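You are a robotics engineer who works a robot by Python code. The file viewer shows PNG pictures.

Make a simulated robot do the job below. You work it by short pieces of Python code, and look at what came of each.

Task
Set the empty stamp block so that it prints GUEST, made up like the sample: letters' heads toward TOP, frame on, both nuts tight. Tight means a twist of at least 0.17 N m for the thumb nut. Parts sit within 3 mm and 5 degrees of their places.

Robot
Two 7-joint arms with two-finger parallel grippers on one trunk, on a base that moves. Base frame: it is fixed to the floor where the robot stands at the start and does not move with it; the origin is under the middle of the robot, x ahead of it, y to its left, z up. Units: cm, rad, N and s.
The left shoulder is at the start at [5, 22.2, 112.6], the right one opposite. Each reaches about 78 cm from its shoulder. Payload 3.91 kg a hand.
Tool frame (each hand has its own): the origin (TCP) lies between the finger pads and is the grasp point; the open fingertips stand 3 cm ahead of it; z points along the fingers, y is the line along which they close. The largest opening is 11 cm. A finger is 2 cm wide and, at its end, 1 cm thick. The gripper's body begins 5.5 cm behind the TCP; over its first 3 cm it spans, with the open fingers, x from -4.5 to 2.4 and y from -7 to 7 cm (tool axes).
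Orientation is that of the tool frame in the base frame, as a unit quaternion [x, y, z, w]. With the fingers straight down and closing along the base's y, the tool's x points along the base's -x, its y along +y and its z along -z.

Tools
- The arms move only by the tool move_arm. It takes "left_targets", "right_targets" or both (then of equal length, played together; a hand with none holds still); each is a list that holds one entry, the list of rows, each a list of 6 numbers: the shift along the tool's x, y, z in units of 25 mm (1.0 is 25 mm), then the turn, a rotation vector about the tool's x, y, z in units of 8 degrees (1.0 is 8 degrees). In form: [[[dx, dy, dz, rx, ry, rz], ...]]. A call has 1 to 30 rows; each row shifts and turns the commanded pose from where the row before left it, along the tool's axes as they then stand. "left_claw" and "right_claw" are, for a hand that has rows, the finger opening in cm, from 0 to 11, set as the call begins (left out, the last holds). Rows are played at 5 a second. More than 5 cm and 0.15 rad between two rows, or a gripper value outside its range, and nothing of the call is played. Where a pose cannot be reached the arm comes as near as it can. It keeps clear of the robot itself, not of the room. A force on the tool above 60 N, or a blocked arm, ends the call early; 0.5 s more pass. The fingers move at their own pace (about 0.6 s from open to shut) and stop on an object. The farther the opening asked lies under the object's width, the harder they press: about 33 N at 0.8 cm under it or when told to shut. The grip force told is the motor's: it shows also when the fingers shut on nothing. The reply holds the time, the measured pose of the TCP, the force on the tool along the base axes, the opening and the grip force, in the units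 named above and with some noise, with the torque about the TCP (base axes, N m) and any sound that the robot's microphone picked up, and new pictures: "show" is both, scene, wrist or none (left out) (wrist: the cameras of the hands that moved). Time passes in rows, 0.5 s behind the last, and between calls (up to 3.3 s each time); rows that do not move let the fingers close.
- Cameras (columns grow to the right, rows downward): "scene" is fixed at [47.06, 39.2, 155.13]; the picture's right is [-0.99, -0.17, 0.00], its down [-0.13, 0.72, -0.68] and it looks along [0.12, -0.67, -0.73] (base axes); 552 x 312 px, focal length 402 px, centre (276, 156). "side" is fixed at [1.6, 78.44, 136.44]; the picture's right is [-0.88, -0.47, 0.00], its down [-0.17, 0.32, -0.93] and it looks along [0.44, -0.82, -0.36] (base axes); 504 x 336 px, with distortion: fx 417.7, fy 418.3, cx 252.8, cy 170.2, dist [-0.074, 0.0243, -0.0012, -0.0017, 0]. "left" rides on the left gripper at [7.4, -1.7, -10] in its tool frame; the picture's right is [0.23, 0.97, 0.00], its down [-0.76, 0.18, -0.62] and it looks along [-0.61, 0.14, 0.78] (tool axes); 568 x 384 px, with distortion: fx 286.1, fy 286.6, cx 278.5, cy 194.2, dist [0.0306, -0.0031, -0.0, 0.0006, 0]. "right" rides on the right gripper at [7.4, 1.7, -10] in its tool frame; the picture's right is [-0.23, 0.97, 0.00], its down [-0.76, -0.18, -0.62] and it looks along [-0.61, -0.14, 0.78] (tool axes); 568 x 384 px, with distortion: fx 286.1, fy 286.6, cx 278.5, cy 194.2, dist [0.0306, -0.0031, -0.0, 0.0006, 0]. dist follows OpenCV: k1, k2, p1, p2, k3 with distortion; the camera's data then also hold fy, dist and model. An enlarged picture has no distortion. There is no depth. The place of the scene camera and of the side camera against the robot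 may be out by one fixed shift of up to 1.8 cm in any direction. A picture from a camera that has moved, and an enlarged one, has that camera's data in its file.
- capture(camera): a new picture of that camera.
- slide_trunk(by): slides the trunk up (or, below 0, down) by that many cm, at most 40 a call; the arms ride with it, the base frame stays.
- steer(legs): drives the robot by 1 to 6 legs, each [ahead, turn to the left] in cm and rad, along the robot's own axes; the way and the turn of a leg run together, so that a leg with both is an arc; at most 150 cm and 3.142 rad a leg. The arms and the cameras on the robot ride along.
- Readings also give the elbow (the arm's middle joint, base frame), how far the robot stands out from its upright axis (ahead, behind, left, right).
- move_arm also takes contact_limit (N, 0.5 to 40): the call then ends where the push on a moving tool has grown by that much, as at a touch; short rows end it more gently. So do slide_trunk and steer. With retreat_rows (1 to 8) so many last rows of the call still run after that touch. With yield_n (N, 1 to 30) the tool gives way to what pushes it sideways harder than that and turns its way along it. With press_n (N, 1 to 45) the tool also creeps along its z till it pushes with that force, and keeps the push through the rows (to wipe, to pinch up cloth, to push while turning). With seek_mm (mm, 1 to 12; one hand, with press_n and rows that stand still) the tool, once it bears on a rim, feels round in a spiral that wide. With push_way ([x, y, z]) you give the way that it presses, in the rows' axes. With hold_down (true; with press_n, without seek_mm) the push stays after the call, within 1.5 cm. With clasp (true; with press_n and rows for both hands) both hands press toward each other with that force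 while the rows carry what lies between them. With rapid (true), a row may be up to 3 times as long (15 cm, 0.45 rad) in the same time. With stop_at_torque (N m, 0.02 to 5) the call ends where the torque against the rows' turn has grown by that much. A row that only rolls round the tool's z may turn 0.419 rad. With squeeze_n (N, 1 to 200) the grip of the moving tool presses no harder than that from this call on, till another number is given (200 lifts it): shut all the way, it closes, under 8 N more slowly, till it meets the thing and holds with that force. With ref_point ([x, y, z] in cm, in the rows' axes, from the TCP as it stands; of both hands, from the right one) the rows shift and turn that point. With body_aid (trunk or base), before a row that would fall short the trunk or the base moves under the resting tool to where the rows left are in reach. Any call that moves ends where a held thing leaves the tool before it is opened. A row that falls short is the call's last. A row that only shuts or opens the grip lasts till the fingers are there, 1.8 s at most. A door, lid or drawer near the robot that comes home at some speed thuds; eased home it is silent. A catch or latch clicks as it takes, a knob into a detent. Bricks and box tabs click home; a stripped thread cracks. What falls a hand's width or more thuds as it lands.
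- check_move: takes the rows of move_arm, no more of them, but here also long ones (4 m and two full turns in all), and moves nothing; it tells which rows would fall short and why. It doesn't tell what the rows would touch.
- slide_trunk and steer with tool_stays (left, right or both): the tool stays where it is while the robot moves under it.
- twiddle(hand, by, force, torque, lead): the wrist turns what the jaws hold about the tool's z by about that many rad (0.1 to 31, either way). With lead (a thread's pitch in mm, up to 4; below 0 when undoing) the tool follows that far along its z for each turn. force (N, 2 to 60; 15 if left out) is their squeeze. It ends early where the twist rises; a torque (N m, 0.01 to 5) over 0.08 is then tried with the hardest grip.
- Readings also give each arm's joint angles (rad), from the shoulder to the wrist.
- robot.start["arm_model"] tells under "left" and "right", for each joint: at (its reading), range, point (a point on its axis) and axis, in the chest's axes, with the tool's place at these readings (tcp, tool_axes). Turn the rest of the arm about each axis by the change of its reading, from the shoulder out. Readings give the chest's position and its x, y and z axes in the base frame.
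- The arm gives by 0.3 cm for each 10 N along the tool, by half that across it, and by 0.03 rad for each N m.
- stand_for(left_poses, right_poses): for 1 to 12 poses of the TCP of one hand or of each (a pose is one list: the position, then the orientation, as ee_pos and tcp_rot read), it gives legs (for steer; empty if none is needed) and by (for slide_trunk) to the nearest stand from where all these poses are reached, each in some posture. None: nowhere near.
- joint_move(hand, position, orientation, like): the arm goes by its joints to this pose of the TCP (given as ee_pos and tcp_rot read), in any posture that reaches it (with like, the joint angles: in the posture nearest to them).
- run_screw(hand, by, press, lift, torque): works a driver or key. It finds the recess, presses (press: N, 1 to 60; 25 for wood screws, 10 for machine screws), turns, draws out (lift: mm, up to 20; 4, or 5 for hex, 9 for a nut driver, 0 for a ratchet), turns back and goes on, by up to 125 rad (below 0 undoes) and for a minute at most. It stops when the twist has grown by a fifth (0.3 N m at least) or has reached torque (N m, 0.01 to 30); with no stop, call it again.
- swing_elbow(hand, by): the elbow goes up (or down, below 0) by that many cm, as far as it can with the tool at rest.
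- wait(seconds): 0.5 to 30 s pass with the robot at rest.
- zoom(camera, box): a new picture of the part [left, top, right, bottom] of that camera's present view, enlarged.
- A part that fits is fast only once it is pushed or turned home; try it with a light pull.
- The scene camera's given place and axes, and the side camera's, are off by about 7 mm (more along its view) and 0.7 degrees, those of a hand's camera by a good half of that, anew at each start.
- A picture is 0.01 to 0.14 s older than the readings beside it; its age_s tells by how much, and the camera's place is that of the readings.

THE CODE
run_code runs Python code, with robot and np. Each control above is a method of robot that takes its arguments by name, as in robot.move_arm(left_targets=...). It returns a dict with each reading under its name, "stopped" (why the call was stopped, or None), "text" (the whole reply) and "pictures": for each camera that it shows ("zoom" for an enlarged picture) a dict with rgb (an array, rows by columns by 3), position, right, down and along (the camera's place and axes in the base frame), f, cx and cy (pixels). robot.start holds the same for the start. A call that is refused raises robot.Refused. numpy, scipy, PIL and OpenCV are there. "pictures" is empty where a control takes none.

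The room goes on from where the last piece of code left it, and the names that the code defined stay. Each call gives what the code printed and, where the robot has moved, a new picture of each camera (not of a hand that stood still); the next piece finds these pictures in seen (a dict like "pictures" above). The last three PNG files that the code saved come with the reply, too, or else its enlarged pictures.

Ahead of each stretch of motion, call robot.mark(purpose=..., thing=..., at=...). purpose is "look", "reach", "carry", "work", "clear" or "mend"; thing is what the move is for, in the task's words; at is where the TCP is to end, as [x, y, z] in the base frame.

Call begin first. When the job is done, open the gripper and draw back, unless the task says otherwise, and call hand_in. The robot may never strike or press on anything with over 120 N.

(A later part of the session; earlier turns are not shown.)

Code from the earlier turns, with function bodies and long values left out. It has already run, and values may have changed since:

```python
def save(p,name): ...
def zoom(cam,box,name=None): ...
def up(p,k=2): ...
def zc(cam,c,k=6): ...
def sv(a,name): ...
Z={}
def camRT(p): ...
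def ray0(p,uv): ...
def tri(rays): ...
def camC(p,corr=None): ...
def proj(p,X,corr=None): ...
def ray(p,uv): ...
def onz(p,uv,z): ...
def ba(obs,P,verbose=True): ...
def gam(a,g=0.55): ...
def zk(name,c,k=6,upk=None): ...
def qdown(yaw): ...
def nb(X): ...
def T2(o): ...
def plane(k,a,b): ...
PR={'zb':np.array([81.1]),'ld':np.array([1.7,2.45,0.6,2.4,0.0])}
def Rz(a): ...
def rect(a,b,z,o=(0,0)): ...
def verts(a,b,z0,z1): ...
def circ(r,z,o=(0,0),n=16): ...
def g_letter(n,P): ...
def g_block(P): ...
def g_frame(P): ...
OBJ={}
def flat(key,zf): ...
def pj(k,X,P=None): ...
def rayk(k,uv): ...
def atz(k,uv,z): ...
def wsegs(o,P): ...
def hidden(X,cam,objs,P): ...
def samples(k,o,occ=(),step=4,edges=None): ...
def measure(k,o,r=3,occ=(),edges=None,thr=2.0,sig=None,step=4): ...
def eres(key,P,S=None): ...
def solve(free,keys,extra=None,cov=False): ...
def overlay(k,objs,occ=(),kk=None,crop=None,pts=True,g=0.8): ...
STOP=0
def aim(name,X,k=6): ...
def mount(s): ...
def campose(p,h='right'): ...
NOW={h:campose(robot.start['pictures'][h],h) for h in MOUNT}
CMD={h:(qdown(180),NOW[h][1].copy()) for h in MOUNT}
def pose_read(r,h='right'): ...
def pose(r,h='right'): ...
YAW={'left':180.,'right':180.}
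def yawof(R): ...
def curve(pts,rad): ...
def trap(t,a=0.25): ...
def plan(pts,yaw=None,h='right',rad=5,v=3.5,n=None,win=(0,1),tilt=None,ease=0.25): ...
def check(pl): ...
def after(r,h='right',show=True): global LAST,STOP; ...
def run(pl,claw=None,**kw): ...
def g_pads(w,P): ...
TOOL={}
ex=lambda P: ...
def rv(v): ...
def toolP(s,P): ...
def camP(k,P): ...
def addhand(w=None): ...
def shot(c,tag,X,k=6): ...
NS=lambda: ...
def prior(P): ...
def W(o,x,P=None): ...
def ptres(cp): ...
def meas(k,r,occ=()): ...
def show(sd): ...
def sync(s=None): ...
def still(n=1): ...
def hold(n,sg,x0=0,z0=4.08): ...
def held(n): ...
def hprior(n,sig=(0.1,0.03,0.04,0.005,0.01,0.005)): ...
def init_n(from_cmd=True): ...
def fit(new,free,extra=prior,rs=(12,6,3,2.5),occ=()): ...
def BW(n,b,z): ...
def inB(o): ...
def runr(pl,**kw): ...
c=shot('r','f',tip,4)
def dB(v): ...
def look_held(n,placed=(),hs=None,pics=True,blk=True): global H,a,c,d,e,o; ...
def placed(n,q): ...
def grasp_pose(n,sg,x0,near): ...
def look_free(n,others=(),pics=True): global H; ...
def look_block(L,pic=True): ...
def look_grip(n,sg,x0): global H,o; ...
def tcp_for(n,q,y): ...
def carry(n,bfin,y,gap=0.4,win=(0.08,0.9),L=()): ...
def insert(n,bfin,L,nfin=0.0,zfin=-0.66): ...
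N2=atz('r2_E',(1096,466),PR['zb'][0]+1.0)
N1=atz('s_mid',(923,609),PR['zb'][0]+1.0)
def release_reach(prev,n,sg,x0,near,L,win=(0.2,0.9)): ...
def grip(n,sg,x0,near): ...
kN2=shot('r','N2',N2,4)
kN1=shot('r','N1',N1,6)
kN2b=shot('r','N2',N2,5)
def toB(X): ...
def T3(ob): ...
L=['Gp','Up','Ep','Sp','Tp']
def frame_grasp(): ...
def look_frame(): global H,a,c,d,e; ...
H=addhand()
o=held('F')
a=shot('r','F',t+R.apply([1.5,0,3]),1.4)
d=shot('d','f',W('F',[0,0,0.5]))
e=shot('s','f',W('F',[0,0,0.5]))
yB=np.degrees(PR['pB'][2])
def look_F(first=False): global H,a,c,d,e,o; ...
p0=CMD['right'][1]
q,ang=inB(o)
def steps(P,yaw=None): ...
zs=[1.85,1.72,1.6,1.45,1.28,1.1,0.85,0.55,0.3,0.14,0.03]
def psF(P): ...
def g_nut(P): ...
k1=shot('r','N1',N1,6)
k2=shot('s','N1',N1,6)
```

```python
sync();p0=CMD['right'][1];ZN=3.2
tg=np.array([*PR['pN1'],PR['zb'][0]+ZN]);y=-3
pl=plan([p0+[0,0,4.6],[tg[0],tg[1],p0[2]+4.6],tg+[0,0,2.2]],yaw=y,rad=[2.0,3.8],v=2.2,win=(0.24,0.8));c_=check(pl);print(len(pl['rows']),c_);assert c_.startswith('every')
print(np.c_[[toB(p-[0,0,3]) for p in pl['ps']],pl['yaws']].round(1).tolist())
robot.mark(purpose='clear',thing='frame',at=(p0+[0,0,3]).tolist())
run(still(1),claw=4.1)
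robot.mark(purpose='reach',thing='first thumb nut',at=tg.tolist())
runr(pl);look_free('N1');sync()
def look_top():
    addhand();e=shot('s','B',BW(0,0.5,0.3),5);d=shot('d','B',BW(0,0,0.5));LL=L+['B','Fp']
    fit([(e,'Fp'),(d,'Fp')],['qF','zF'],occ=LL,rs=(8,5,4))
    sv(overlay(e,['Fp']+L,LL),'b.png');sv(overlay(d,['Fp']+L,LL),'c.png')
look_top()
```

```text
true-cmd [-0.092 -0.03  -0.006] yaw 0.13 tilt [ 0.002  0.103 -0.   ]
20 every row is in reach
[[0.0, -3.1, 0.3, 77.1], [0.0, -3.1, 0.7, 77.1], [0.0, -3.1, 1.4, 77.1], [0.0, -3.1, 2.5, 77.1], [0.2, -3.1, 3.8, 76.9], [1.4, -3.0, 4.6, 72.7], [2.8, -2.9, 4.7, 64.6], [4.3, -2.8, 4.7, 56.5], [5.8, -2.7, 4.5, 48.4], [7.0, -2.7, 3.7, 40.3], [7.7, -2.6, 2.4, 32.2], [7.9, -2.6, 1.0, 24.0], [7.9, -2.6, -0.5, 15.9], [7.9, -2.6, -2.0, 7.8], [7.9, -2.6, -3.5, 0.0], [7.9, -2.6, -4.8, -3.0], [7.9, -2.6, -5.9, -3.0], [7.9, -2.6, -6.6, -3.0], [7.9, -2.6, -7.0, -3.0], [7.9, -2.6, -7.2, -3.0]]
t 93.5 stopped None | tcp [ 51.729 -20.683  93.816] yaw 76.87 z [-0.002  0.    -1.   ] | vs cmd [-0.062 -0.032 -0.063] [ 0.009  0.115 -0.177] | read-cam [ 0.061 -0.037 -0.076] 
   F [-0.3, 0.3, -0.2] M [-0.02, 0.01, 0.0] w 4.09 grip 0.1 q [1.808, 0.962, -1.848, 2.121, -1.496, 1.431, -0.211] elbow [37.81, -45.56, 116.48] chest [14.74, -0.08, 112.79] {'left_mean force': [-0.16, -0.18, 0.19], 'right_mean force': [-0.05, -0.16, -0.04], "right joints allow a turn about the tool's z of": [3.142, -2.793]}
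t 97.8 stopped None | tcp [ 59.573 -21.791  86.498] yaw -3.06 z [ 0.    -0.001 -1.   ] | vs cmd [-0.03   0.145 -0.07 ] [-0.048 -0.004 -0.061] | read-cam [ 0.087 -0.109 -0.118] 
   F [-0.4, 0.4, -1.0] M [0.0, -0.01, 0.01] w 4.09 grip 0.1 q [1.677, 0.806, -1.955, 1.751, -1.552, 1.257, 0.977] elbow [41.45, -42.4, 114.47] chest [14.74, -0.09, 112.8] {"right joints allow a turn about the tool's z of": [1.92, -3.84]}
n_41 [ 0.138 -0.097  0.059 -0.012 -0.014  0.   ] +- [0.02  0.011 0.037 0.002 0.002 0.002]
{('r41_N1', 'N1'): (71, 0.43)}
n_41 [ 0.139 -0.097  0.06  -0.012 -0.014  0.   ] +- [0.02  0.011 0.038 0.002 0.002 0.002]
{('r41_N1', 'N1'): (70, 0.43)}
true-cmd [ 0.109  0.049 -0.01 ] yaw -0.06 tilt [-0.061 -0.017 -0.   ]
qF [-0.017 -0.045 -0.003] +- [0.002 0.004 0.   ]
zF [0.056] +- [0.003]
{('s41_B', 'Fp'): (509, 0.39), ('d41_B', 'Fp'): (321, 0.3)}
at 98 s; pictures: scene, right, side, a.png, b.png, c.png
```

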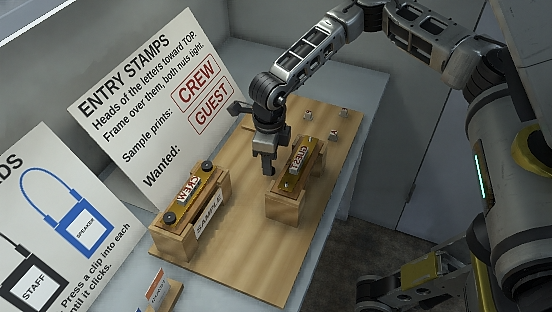

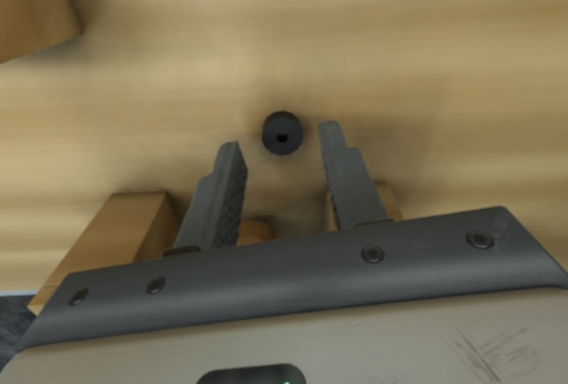

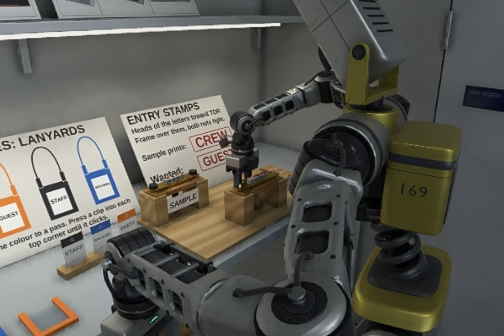

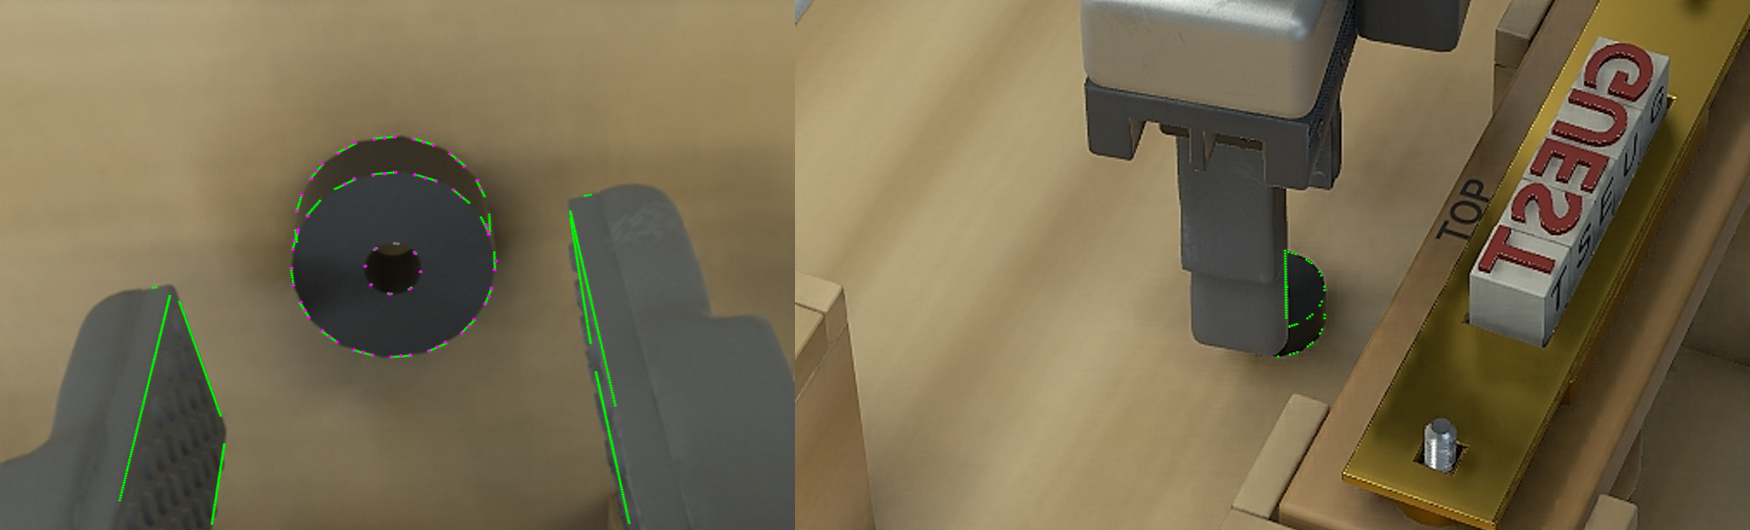

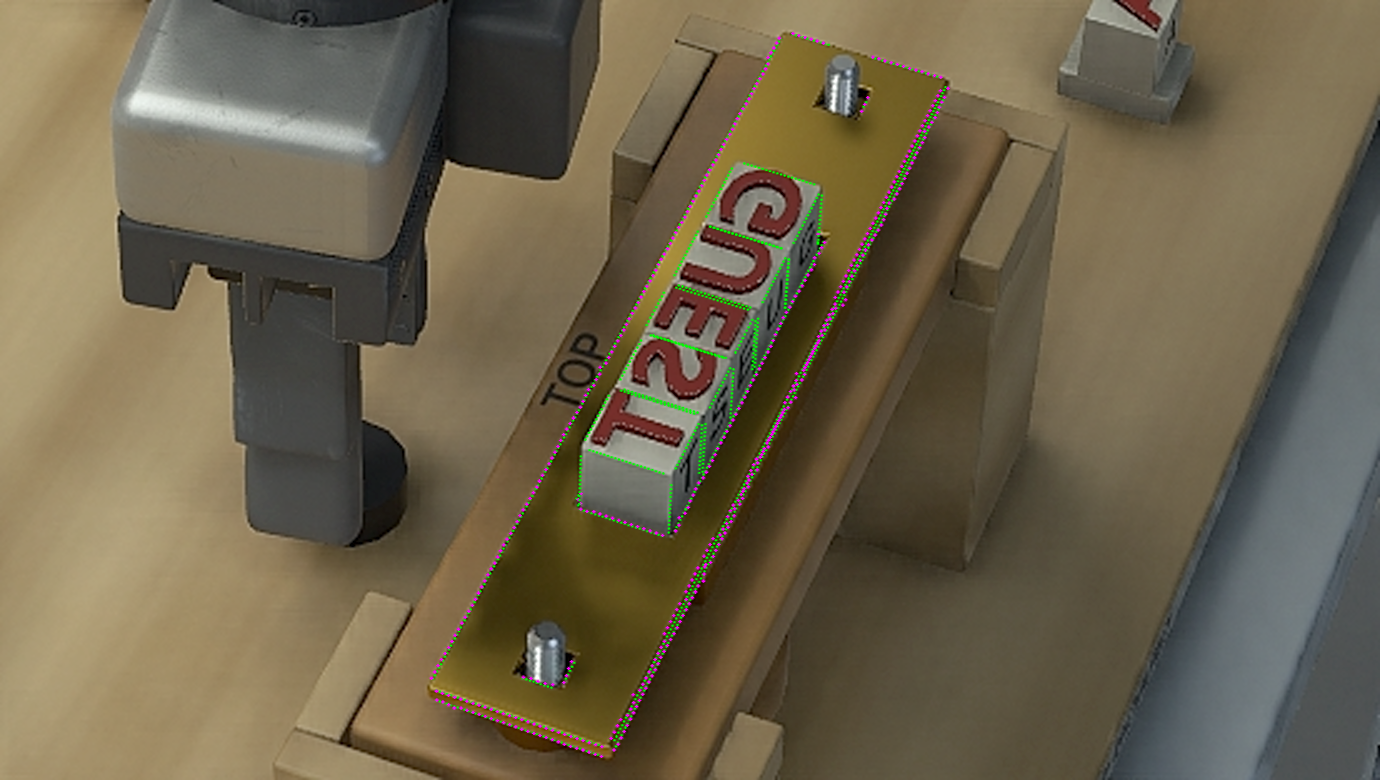

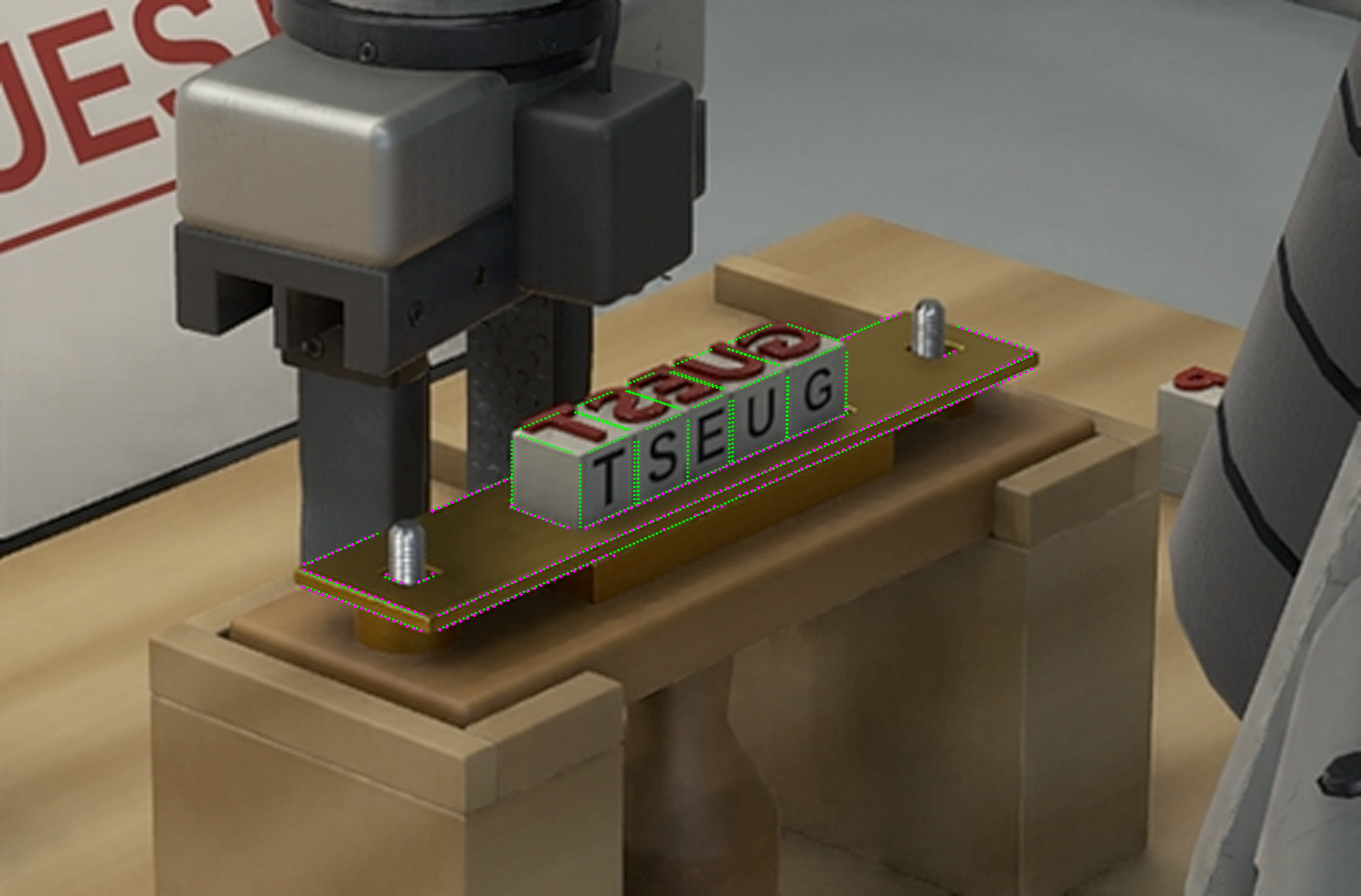

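```python
HNUT=(0.1,0.004,0.05,0.003,0.006,0.0005)
def grip_nut(n,dx=np.zeros(3)):
    global H,o
    tg=np.array([*PR['p'+n],PR['zb'][0]+ZN])+dx
    robot.mark(purpose='reach',thing={'N1':'first','N2':'second'}[n]+' thumb nut',at=tg.tolist())
    r=run(plan([tg],n=5),contact_limit=6);assert not r['stopped']
    run(still(1),claw=0,squeeze_n=16)
    H=addhand();init_n();hold(n,1,0,ZN);o=held(n);R,t=NOW['right'];tip=t+R.apply([0,0,2.6])
    c=shot('r','f',tip,4);e=shot('s','f',tip)
    fit([(c,o)],['h_'+n],hprior(n,HNUT),occ=[o],rs=(14,8,4,3))
    sv(np.hstack([overlay(c,[o,H],kk=1.4,g=.5)[:530],overlay(e,[o,H],kk=1.73)[:530]]),'a.png')
grip_nut('N1',np.array([0.02,0,0]))
```

```text
t 99.2 stopped None | tcp [ 59.509 -22.011  84.424] yaw -3.08 z [ 0.001 -0.001 -1.   ] | vs cmd [-0.114 -0.075  0.056] [-0.065 -0.031 -0.021] | read-cam [ 0.171 -0.039 -0.104] 
   F [0.2, 0.2, -0.4] M [-0.02, 0.01, 0.04] w 4.09 grip 0.0 q [1.634, 0.798, -1.967, 1.73, -1.583, 1.216, 0.976] elbow [42.07, -42.42, 113.6] chest [14.75, -0.08, 112.8] {"right joints allow a turn about the tool's z of": [1.92, -3.84]}
t 100.3 stopped None | tcp [ 59.509 -22.01   84.414] yaw -3.09 z [ 0.001 -0.001 -1.   ] | vs cmd [-0.114 -0.074  0.046] [-0.064 -0.031 -0.03 ] | read-cam [ 0.171 -0.03  -0.104] 
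   F [0.0, -0.7, 0.6] M [0.01, 0.01, 0.01] w 2.32 grip 15.9 q [1.632, 0.798, -1.967, 1.73, -1.585, 1.216, 0.976] elbow [42.07, -42.42, 113.6] chest [14.74, -0.09, 112.8] {'left_mean force': [0.02, 0.21, -0.07], 'right_mean force': [0.01, 0.17, 0.19], "right joints allow a turn about the tool's z of": [1.92, -3.84]}
h_N1 [-0.132 -0.003  3.169 -0.1    0.264 -0.001] +- [0.014 0.003 0.023 0.003 0.005 0.   ]
{('r43_f', 'N1@43'): (73, 0.59)}
at 100 s; pictures: scene, right, side, a.png
```

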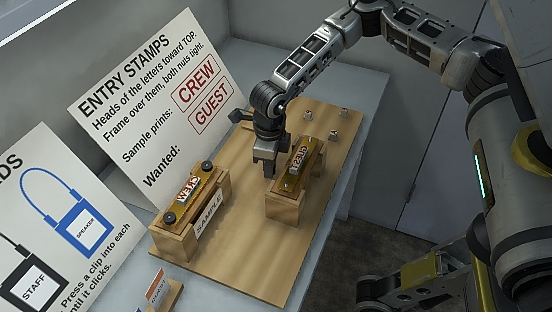

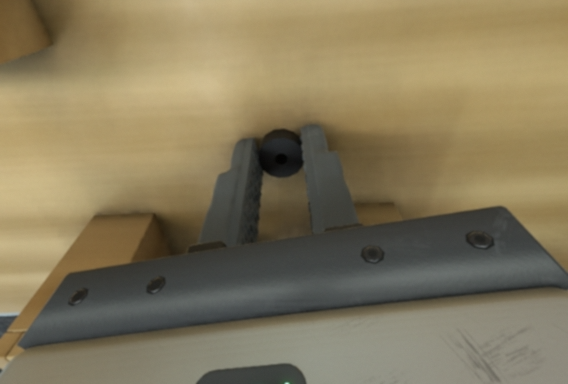

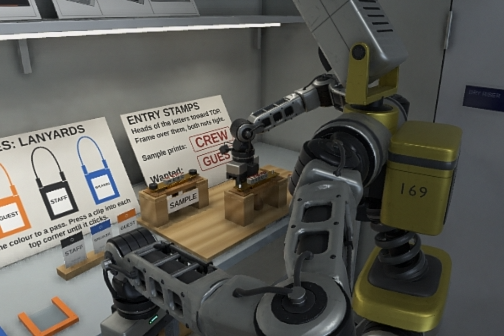

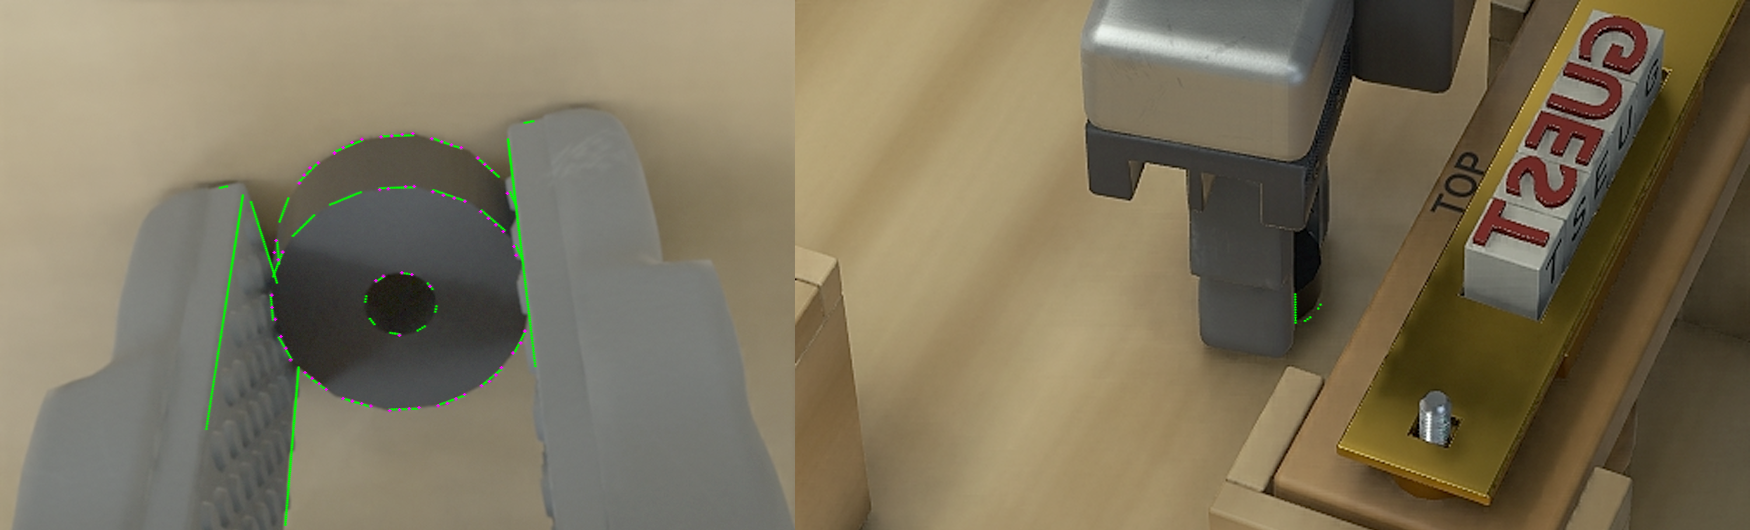

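```python
PR['sd']=np.array([0.3,1.215,0.21])
def g_stud(b,P):
    r,h,rt=P['sd'];return np.array(circ(rt,h,(0,b),n=8)+[(np.array([0,b,h]),np.array([0,b,h+0.02]))]),[([-.27,b-.27,0],[.27,b+.27,h])]
OBJ['StR']=(lambda P:g_stud(-7.005,P),OBJ['B'][1]);OBJ['StL']=(lambda P:g_stud(7.005,P),OBJ['B'][1])
def look_nut(n,b,first=False,hs=None,pics=True):
    global H,o,a,c,d,e
    prev=max(s for s in TOOL if s<STOP);H=addhand();o=held(n);R,t=NOW['right']
    if first: init_n()
    else: PR['n_%d'%STOP]=PR['n_%d'%prev].copy()
    c=shot('r','f',t+R.apply([0,0,2.6]),4);a=shot('r','B',t+R.apply([0.5,0,3]),2.2);d=shot('d','B',BW(0,b*0.8,1.2));e=shot('s','B',BW(0,b*0.9,1.2))
    LL=L+['Fp',o,'StR','StL']
    fit([(c,o),(a,'Fp'),(d,o),(e,o)],['n_%d'%STOP,'h_'+n],hprior(n,hs or HNUT),rs=(12,8,5,3,2.5),occ=LL)
    q,ang=inB(o);print('nut from stud',q-[0,b,0],'tilt',np.degrees((Rz(PR['pB'][2]).T@OBJ[o][1](PR)[0])[:2,2]))
    if pics: sv(overlay(a,[o,'Fp'],LL+[H]),'a.png');sv(np.hstack([overlay(e,[o,'Fp'],LL+[H],kk=4,crop=700,pts=False),overlay(d,[o,'Fp'],LL+[H],kk=4,crop=700,pts=False)]),'b.png')
    return q-[0,b,0]
def carry_nut(n,b,y,win,r0):
    p0=CMD['right'][1];tg=tcp_for(n,[0,b,1.6],y);zt=tg[2]+2.6
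    pl=plan([[p0[0],p0[1],zt],[tg[0],tg[1],zt],tg],yaw=y,rad=[r0,2.4],v=2.4,win=win,ease=0.28);c_=check(pl);print(len(pl['rows']),c_);assert c_.startswith('every')
    robot.mark(purpose='carry',thing={'N1':'first','N2':'second'}[n]+' thumb nut',at=tcp_for(n,[0,b,1.1],y).tolist())
    runr(pl);return look_nut(n,b,True)
q=carry_nut('N1',-7.005,yB+90,(0.25,0.9),4.0)
```

```text
17 every row is in reach
t 104.1 stopped None | tcp [ 50.865 -24.47   95.555] yaw 76.88 z [-0.003 -0.002 -1.   ] | vs cmd [-0.084 -0.144  0.023] [-0.142  0.147 -0.236] | read-cam [-0.015  0.06  -0.045] 
   F [-0.1, 0.3, -0.2] M [0.0, -0.05, 0.01] w 2.32 grip 15.4 q [1.852, 1.098, -1.836, 2.15, -1.471, 1.492, -0.316] elbow [34.23, -47.74, 116.69] chest [14.7, 0.01, 112.83] {"right joints allow a turn about the tool's z of": [3.316, -2.618]}
n_44 [ 0.128  0.095  0.026  0.    -0.213 -0.127] +- [0.009 0.019 0.023 0.002 0.002 0.002]
h_N1 [-0.157 -0.008  3.217 -0.265 -0.017 -0.   ] +- [0.013 0.003 0.021 0.003 0.004 0.   ]
{('r44_f', 'N1@44'): (65, 0.53), ('r44_B', 'Fp'): (137, 0.66), ('d44_B', 'N1@44'): (18, 0.12), ('s44_B', 'N1@44'): (52, 0.33)}
nut from stud [ 0.053 -0.071  1.601] tilt [-0.361  0.142]
at 104 s; pictures: scene, right, side, a.png, b.png
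```

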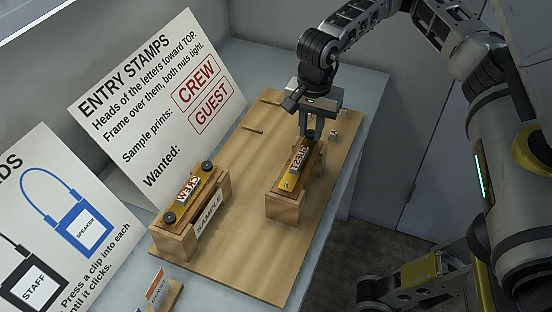

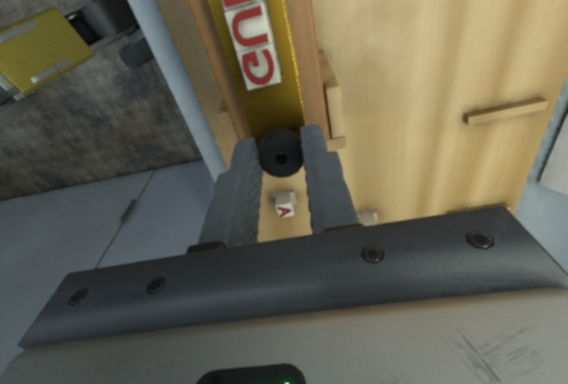

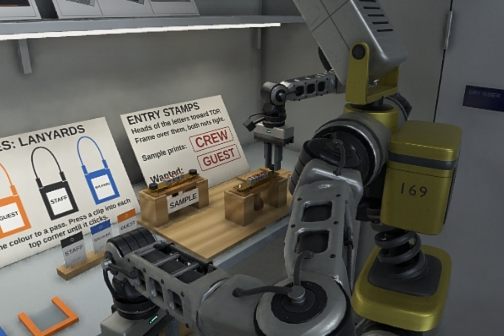

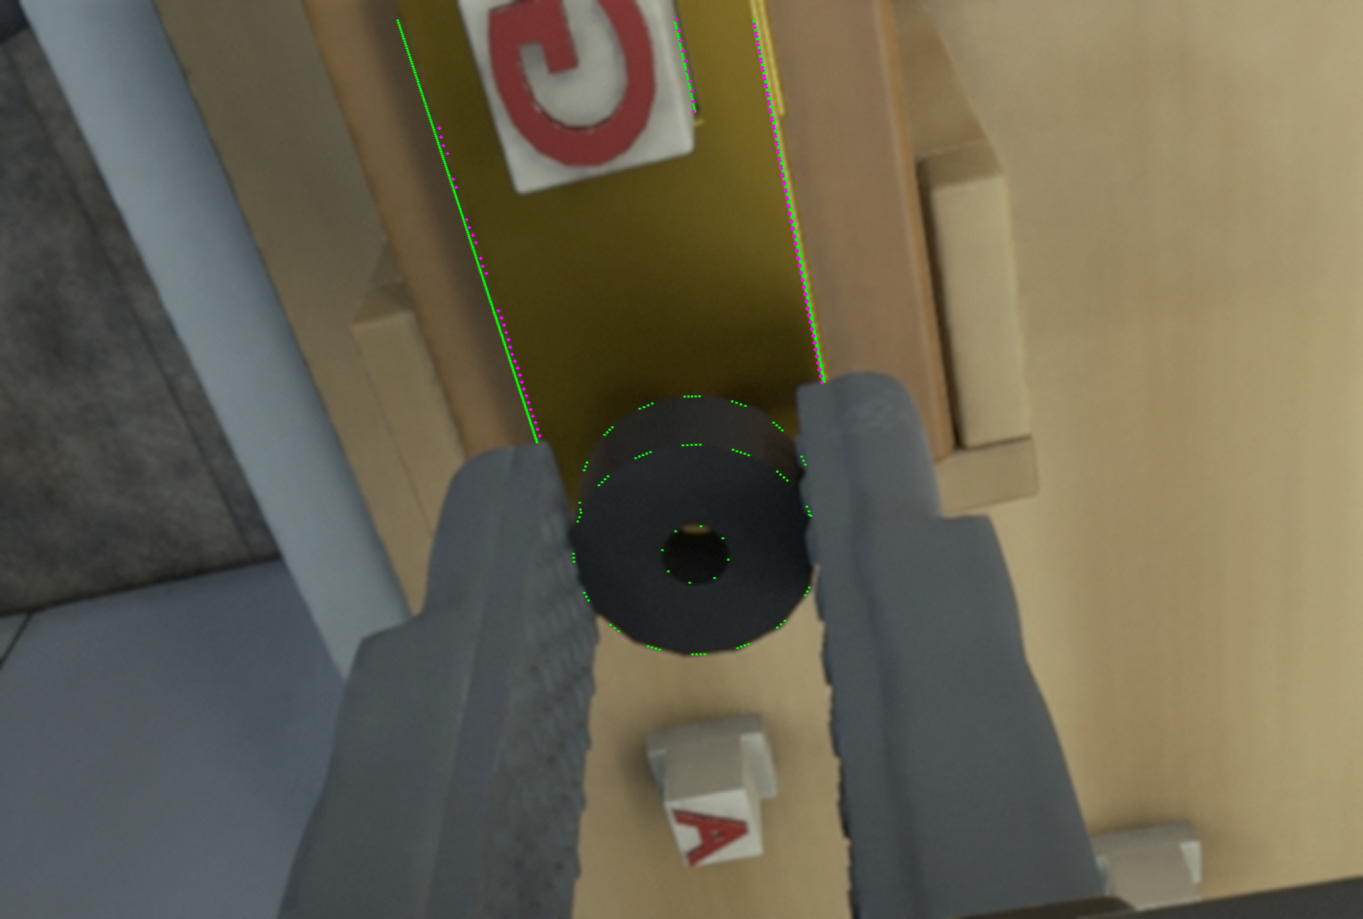

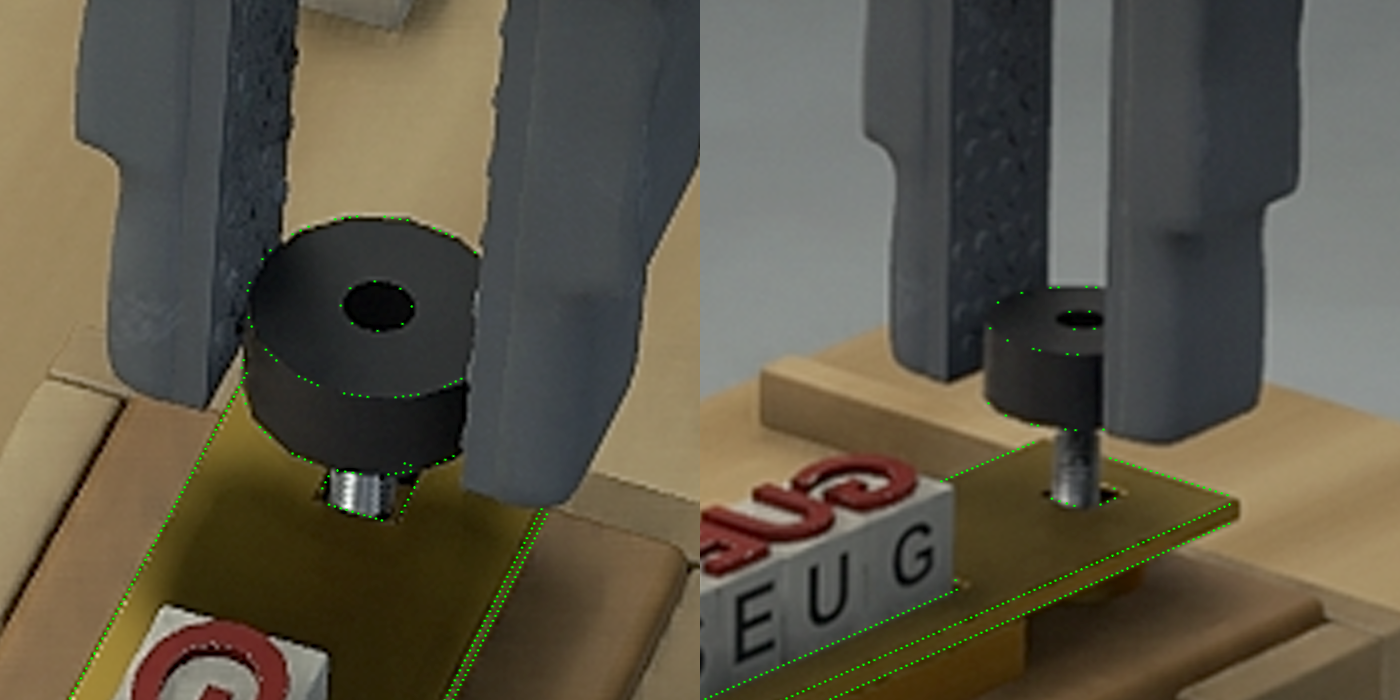

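```python
sync();p0=CMD['right'][1]
zs=[1.45,1.33,1.23,1.14,1.05,0.96,0.87,0.78,0.69,0.6]
r=run(steps([p0+dB([0.01-q[0]*0.9,-q[1]*0.9,z-q[2]]) for z in zs]),contact_limit=3)
q=look_nut('N1',-7.005)
```

```text
true-cmd [ 0.044 -0.049  0.049] yaw -0.36 tilt [-0.141 -0.066  0.   ]
t 105.9 stopped stopped in row 6 (right hand): the force on the tool changed by as much as was asked; the commanded pose now lies on the row's line, as far along as the tool got | tcp [ 50.802 -24.257  95.125] yaw 76.90 z [-0.002 -0.004 -1.   ] | vs cmd [-0.168  0.048  0.544] [-0.233  0.121  0.148] | read-cam [ 0.058 -0.123 -0.185] 
   F [0.5, 0.4, 0.2] M [-0.04, 0.0, 0.02] w 2.32 grip 15.3 q [1.841, 1.098, -1.84, 2.155, -1.484, 1.484, -0.309] elbow [34.58, -48.12, 116.59] chest [14.71, -0.0, 112.83] {"right joints allow a turn about the tool's z of": [3.316, -2.618], 'stopped in row 6 (right hand)': "the force on the tool changed by as much as was asked; the commanded pose now lies on the row's line, as far along as the tool got"}
n_45 [ 0.12  -0.014  0.023  0.038 -0.148 -0.129] +- [0.009 0.018 0.021 0.002 0.002 0.002]
h_N1 [-0.185 -0.009  3.262 -0.252 -0.127 -0.   ] +- [0.013 0.003 0.02  0.003 0.004 0.   ]
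{('r45_f', 'N1@45'): (66, 0.69), ('r45_B', 'Fp'): (155, 0.76), ('d45_B', 'N1@45'): (19, 0.19), ('s45_B', 'N1@45'): (46, 0.28)}
nut from stud [-0.042 -0.016  1.123] tilt [-0.321  0.313]
at 106 s; pictures: scene, right, side, a.png, b.png
```

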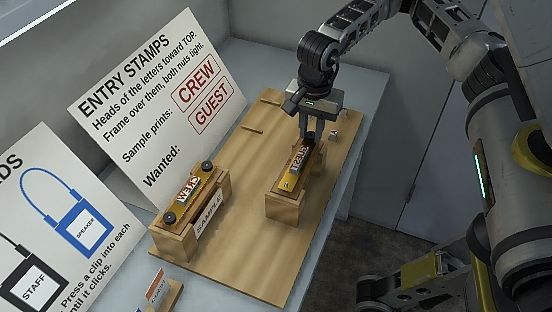

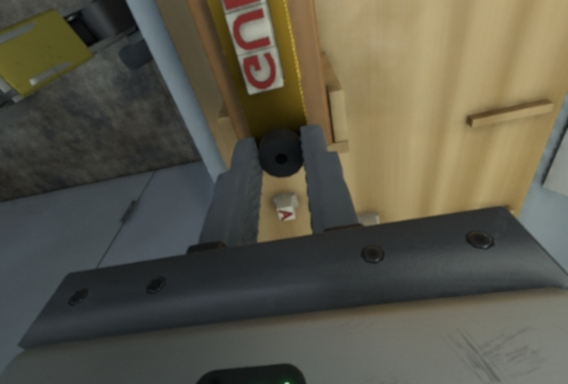

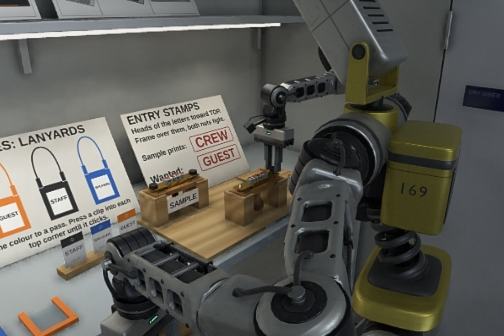

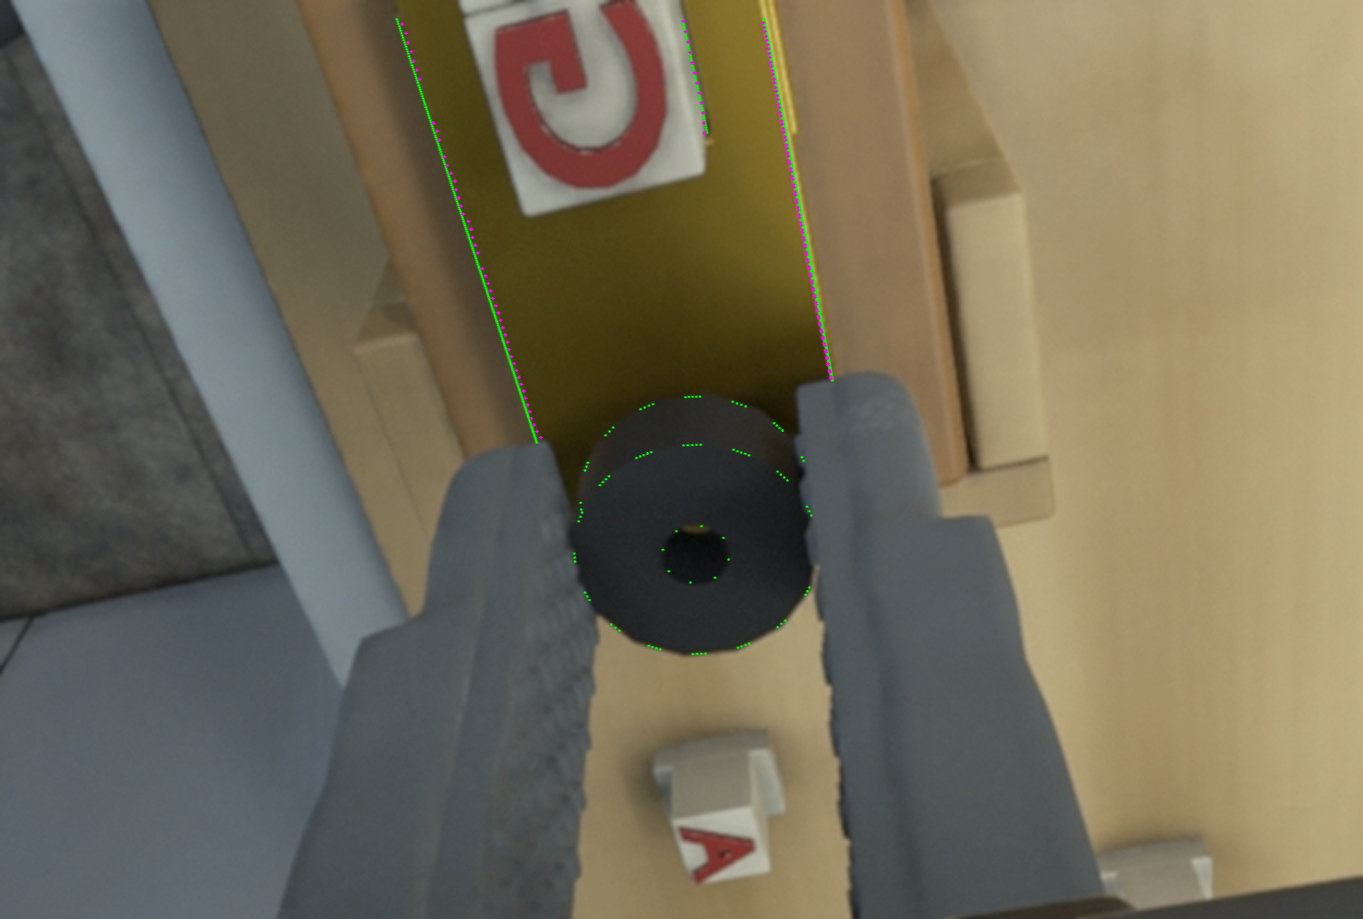

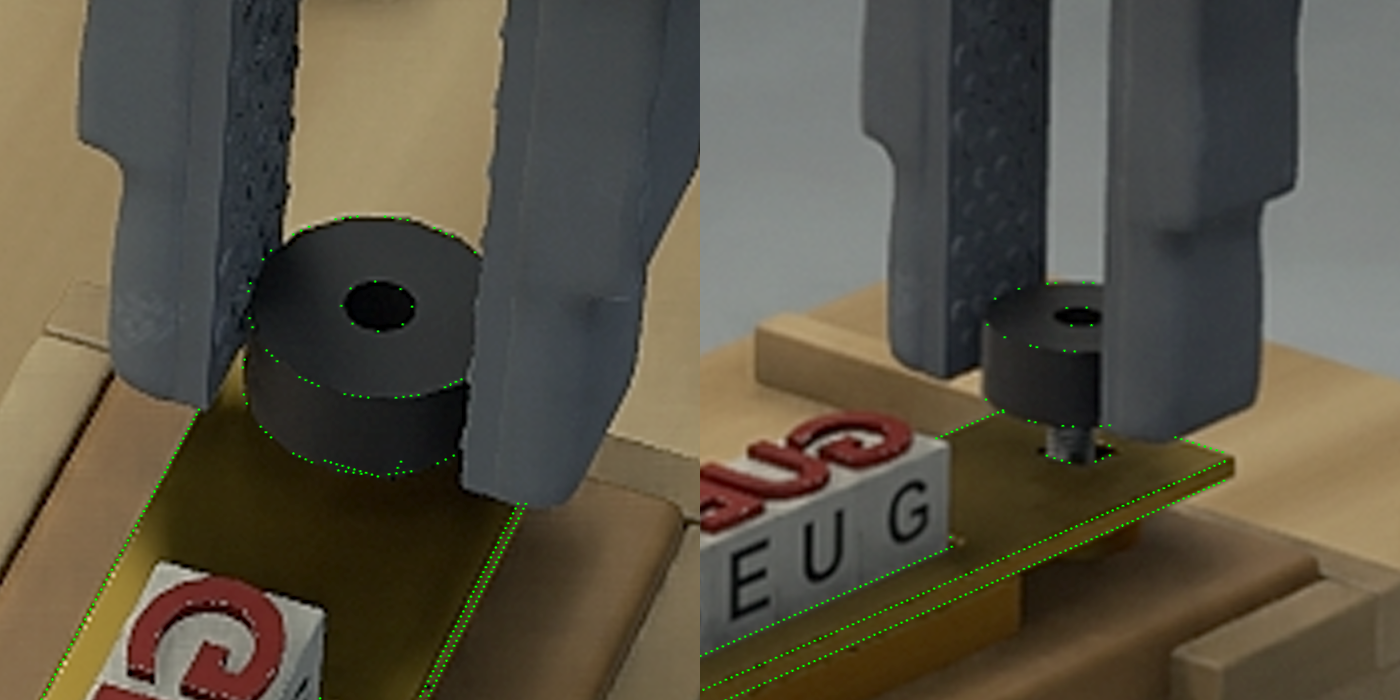

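```python
def start_thread(n,ang,nrows,press=4):
    x0=float(PR['h_'+n][0]);R,p=CMD['right'];ax_=p+R.apply([x0,0,0]);z0=NOW['right'][1][2]
    kw=dict(ref_point=[x0,0,0],press_n=press,stop_at_torque=0.12)
    try: r=robot.move_arm(right_targets=[[[0,0,0,0,0,np.degrees(ang)/nrows/8]]*nrows],**kw)
    except robot.Refused as ex:
        print('refused',ex);nrows=int(np.ceil(ang/0.148));r=robot.move_arm(right_targets=[[[0,0,0,0,0,np.degrees(ang)/nrows/8]]*nrows],**kw)
    YAW['right']-=np.degrees(ang);R=qdown(YAW['right']);CMD['right']=(R,ax_-R.apply([x0,0,0]));after(r);print('sank',z0-NOW['right'][1][2])
    return r
sync();PR['h_N1'][0]=-0.165
robot.mark(purpose='work',thing='first thumb nut',at=(CMD['right'][1]-[0,0,0.1]).tolist())
r=start_thread('N1',3.14,12)
q=look_nut('N1',-7.005,True)
```

```text
true-cmd [-0.048  0.034  0.567] yaw 0.02 tilt [-0.196 -0.028  0.   ]
t 108.7 stopped None | tcp [ 51.01  -24.422  94.672] yaw -103.01 z [ 0.006 -0.001 -1.   ] | vs cmd [ 0.164  0.17  -0.476] [-0.082 -0.367  0.13 ] | read-cam [-0.14  -0.138 -0.102] 
   F [4.5, 0.1, 4.7] M [0.01, -0.16, 0.01] w 2.32 grip 15.4 q [1.747, 1.117, -1.749, 2.161, -1.522, 1.51, 2.829] elbow [34.37, -48.07, 115.04] chest [14.71, 0.02, 112.84] {"right joints allow a turn about the tool's z of": [0.175, -5.76]}
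sank 0.45298519947752425
n_46 [-0.18  -0.15   0.204 -0.016  0.041  0.141] +- [0.013 0.013 0.024 0.002 0.002 0.002]
h_N1 [-0.11  -0.001  3.105 -0.055  0.26  -0.   ] +- [0.013 0.003 0.021 0.003 0.004 0.   ]
{('r46_f', 'N1@46'): (81, 0.64), ('r46_B', 'Fp'): (47, 0.45), ('d46_B', 'N1@46'): (7, 0.43), ('s46_B', 'N1@46'): (9, 0.55)}
nut from stud [-0.038 -0.027  1.007] tilt [-0.285  0.281]
at 109 s; pictures: scene, right, side, a.png, b.png
```

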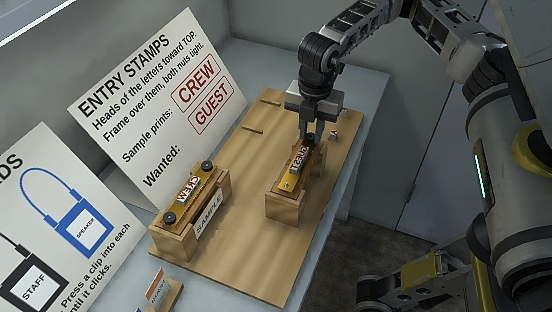

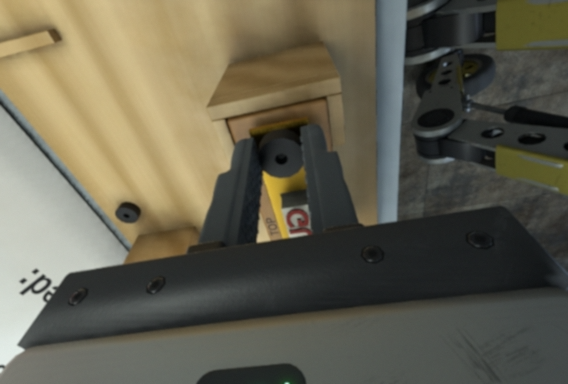

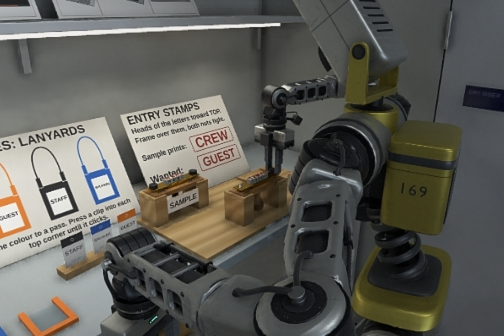

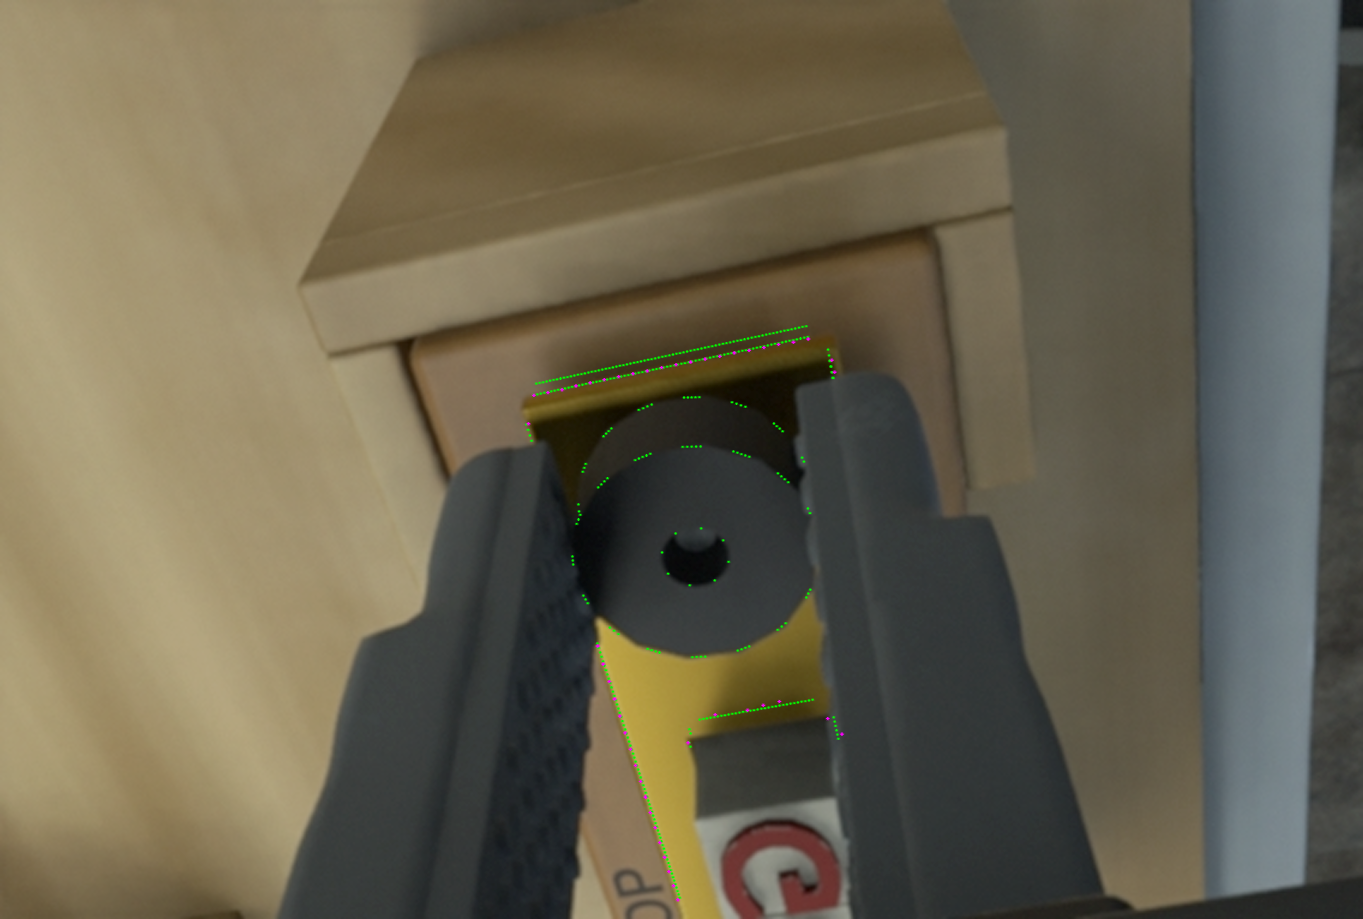

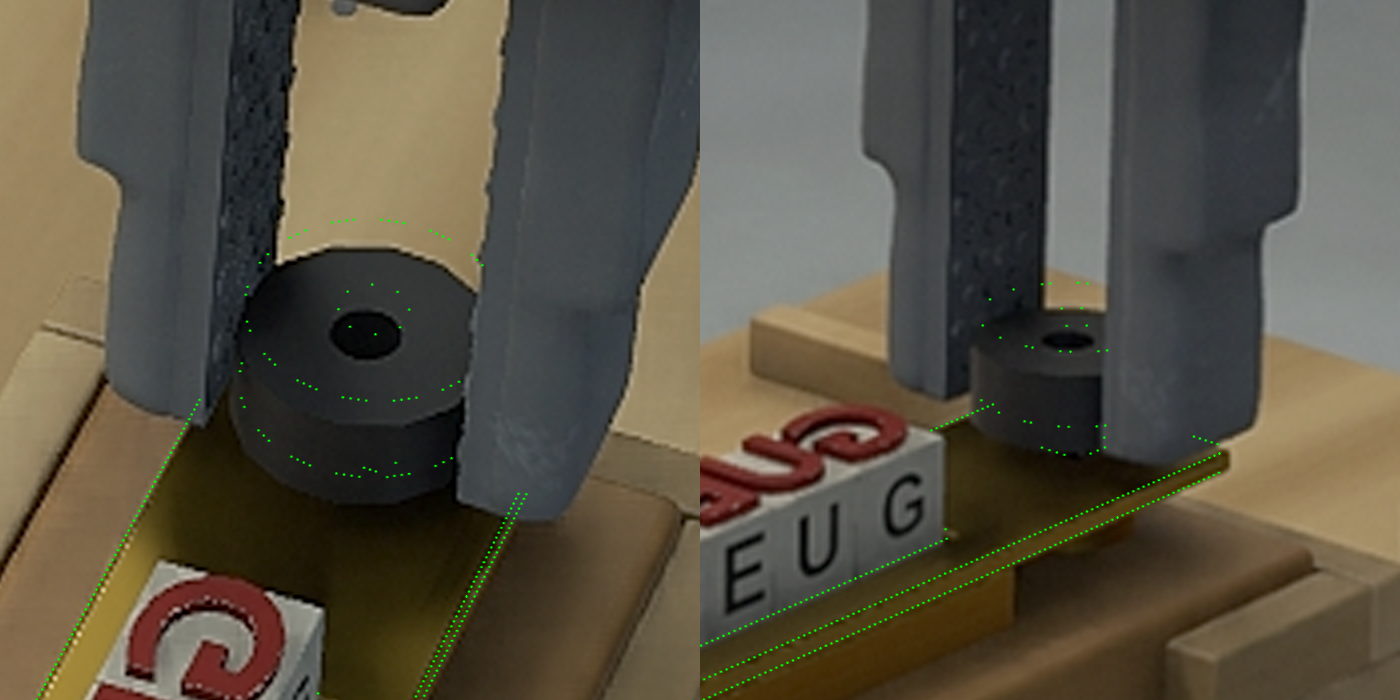

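```python
PR['h_N1']=np.array([-0.165,0,3.22,0,0,0.])
def init_shift(X):
    PR['n_%d'%STOP]=np.zeros(6);PR['n_%d'%STOP][:3]=X-W(o,[0,0,0])
init_shift(BW(0,-7.005,0.72))
LL=L+['Fp',o,'StR','StL']
fit([(c,o),(a,'Fp'),(d,o),(e,o)],['n_%d'%STOP,'h_N1'],hprior('N1',HNUT),rs=(8,5,3,2.5),occ=LL)
q,ang=inB(o);print(q,np.degrees((Rz(PR['pB'][2]).T@OBJ[o][1](PR)[0])[:2,2]))
sv(overlay(a,[o,'Fp'],LL+[H]),'a.png');sv(np.hstack([overlay(e,[o,'Fp'],LL+[H],kk=4,crop=700,pts=False),overlay(d,[o,'Fp'],LL+[H],kk=4,crop=700,pts=False)]),'b.png');print(r['text'])
```

```text
n_46 [-0.132 -0.147 -0.1   -0.051  0.024  0.044] +- [0.01  0.012 0.021 0.002 0.002 0.002]
h_N1 [-0.128 -0.002  3.134 -0.102  0.11  -0.   ] +- [0.012 0.003 0.02  0.003 0.004 0.   ]
{('r46_f', 'N1@46'): (79, 0.57), ('r46_B', 'Fp'): (58, 0.34), ('d46_B', 'N1@46'): (20, 0.13), ('s46_B', 'N1@46'): (47, 0.21)}
[ 0.01  -7.001  0.674] [-0.262  0.162]
t: 108.7
left_ee_pos: [38.79, 43.75, 86.16]
left_tcp_rot: [0.001, 1.0, -0.001, 0.001]
left_ft_force: [-0.4, 0.1, 1.1]
left_moment: [0.0, -0.01, 0.01]
left_width: 11.02
left_gripper_force: 0.0
left_joint angles: [1.878, 1.962, -2.093, 2.213, 1.335, -1.452, 0.298]
left_elbow: [10.87, 50.5, 108.74]
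right_ee_pos: [50.87, -24.56, 94.57]
right_tcp_rot: [-0.623, 0.782, -0.002, 0.002]
right_ft_force: [4.5, 0.1, 4.7]
right_moment: [0.01, -0.16, 0.01]
right_width: 2.32
right_gripper_force: 15.4
right_joint angles: [1.747, 1.117, -1.749, 2.161, -1.522, 1.51, 2.829]
right_elbow: [34.37, -48.07, 115.04]
right joints allow a turn about the tool's z of: [0.175, -5.76]
trunk travel left (down, up): [-37.0, 11.2]
robot x, y, heading: [14.75, -0.7, -0.004]
stands out: [42.1, 29.3, 56.6, 54.4]
chest position: [14.71, 0.02, 112.84]
chest axes: [[1.0, -0.0031, -0.0001], [0.0031, 1.0, -0.0002], [0.0001, 0.0002, 1.0]]
at 109 s; pictures: a.png, b.png
```

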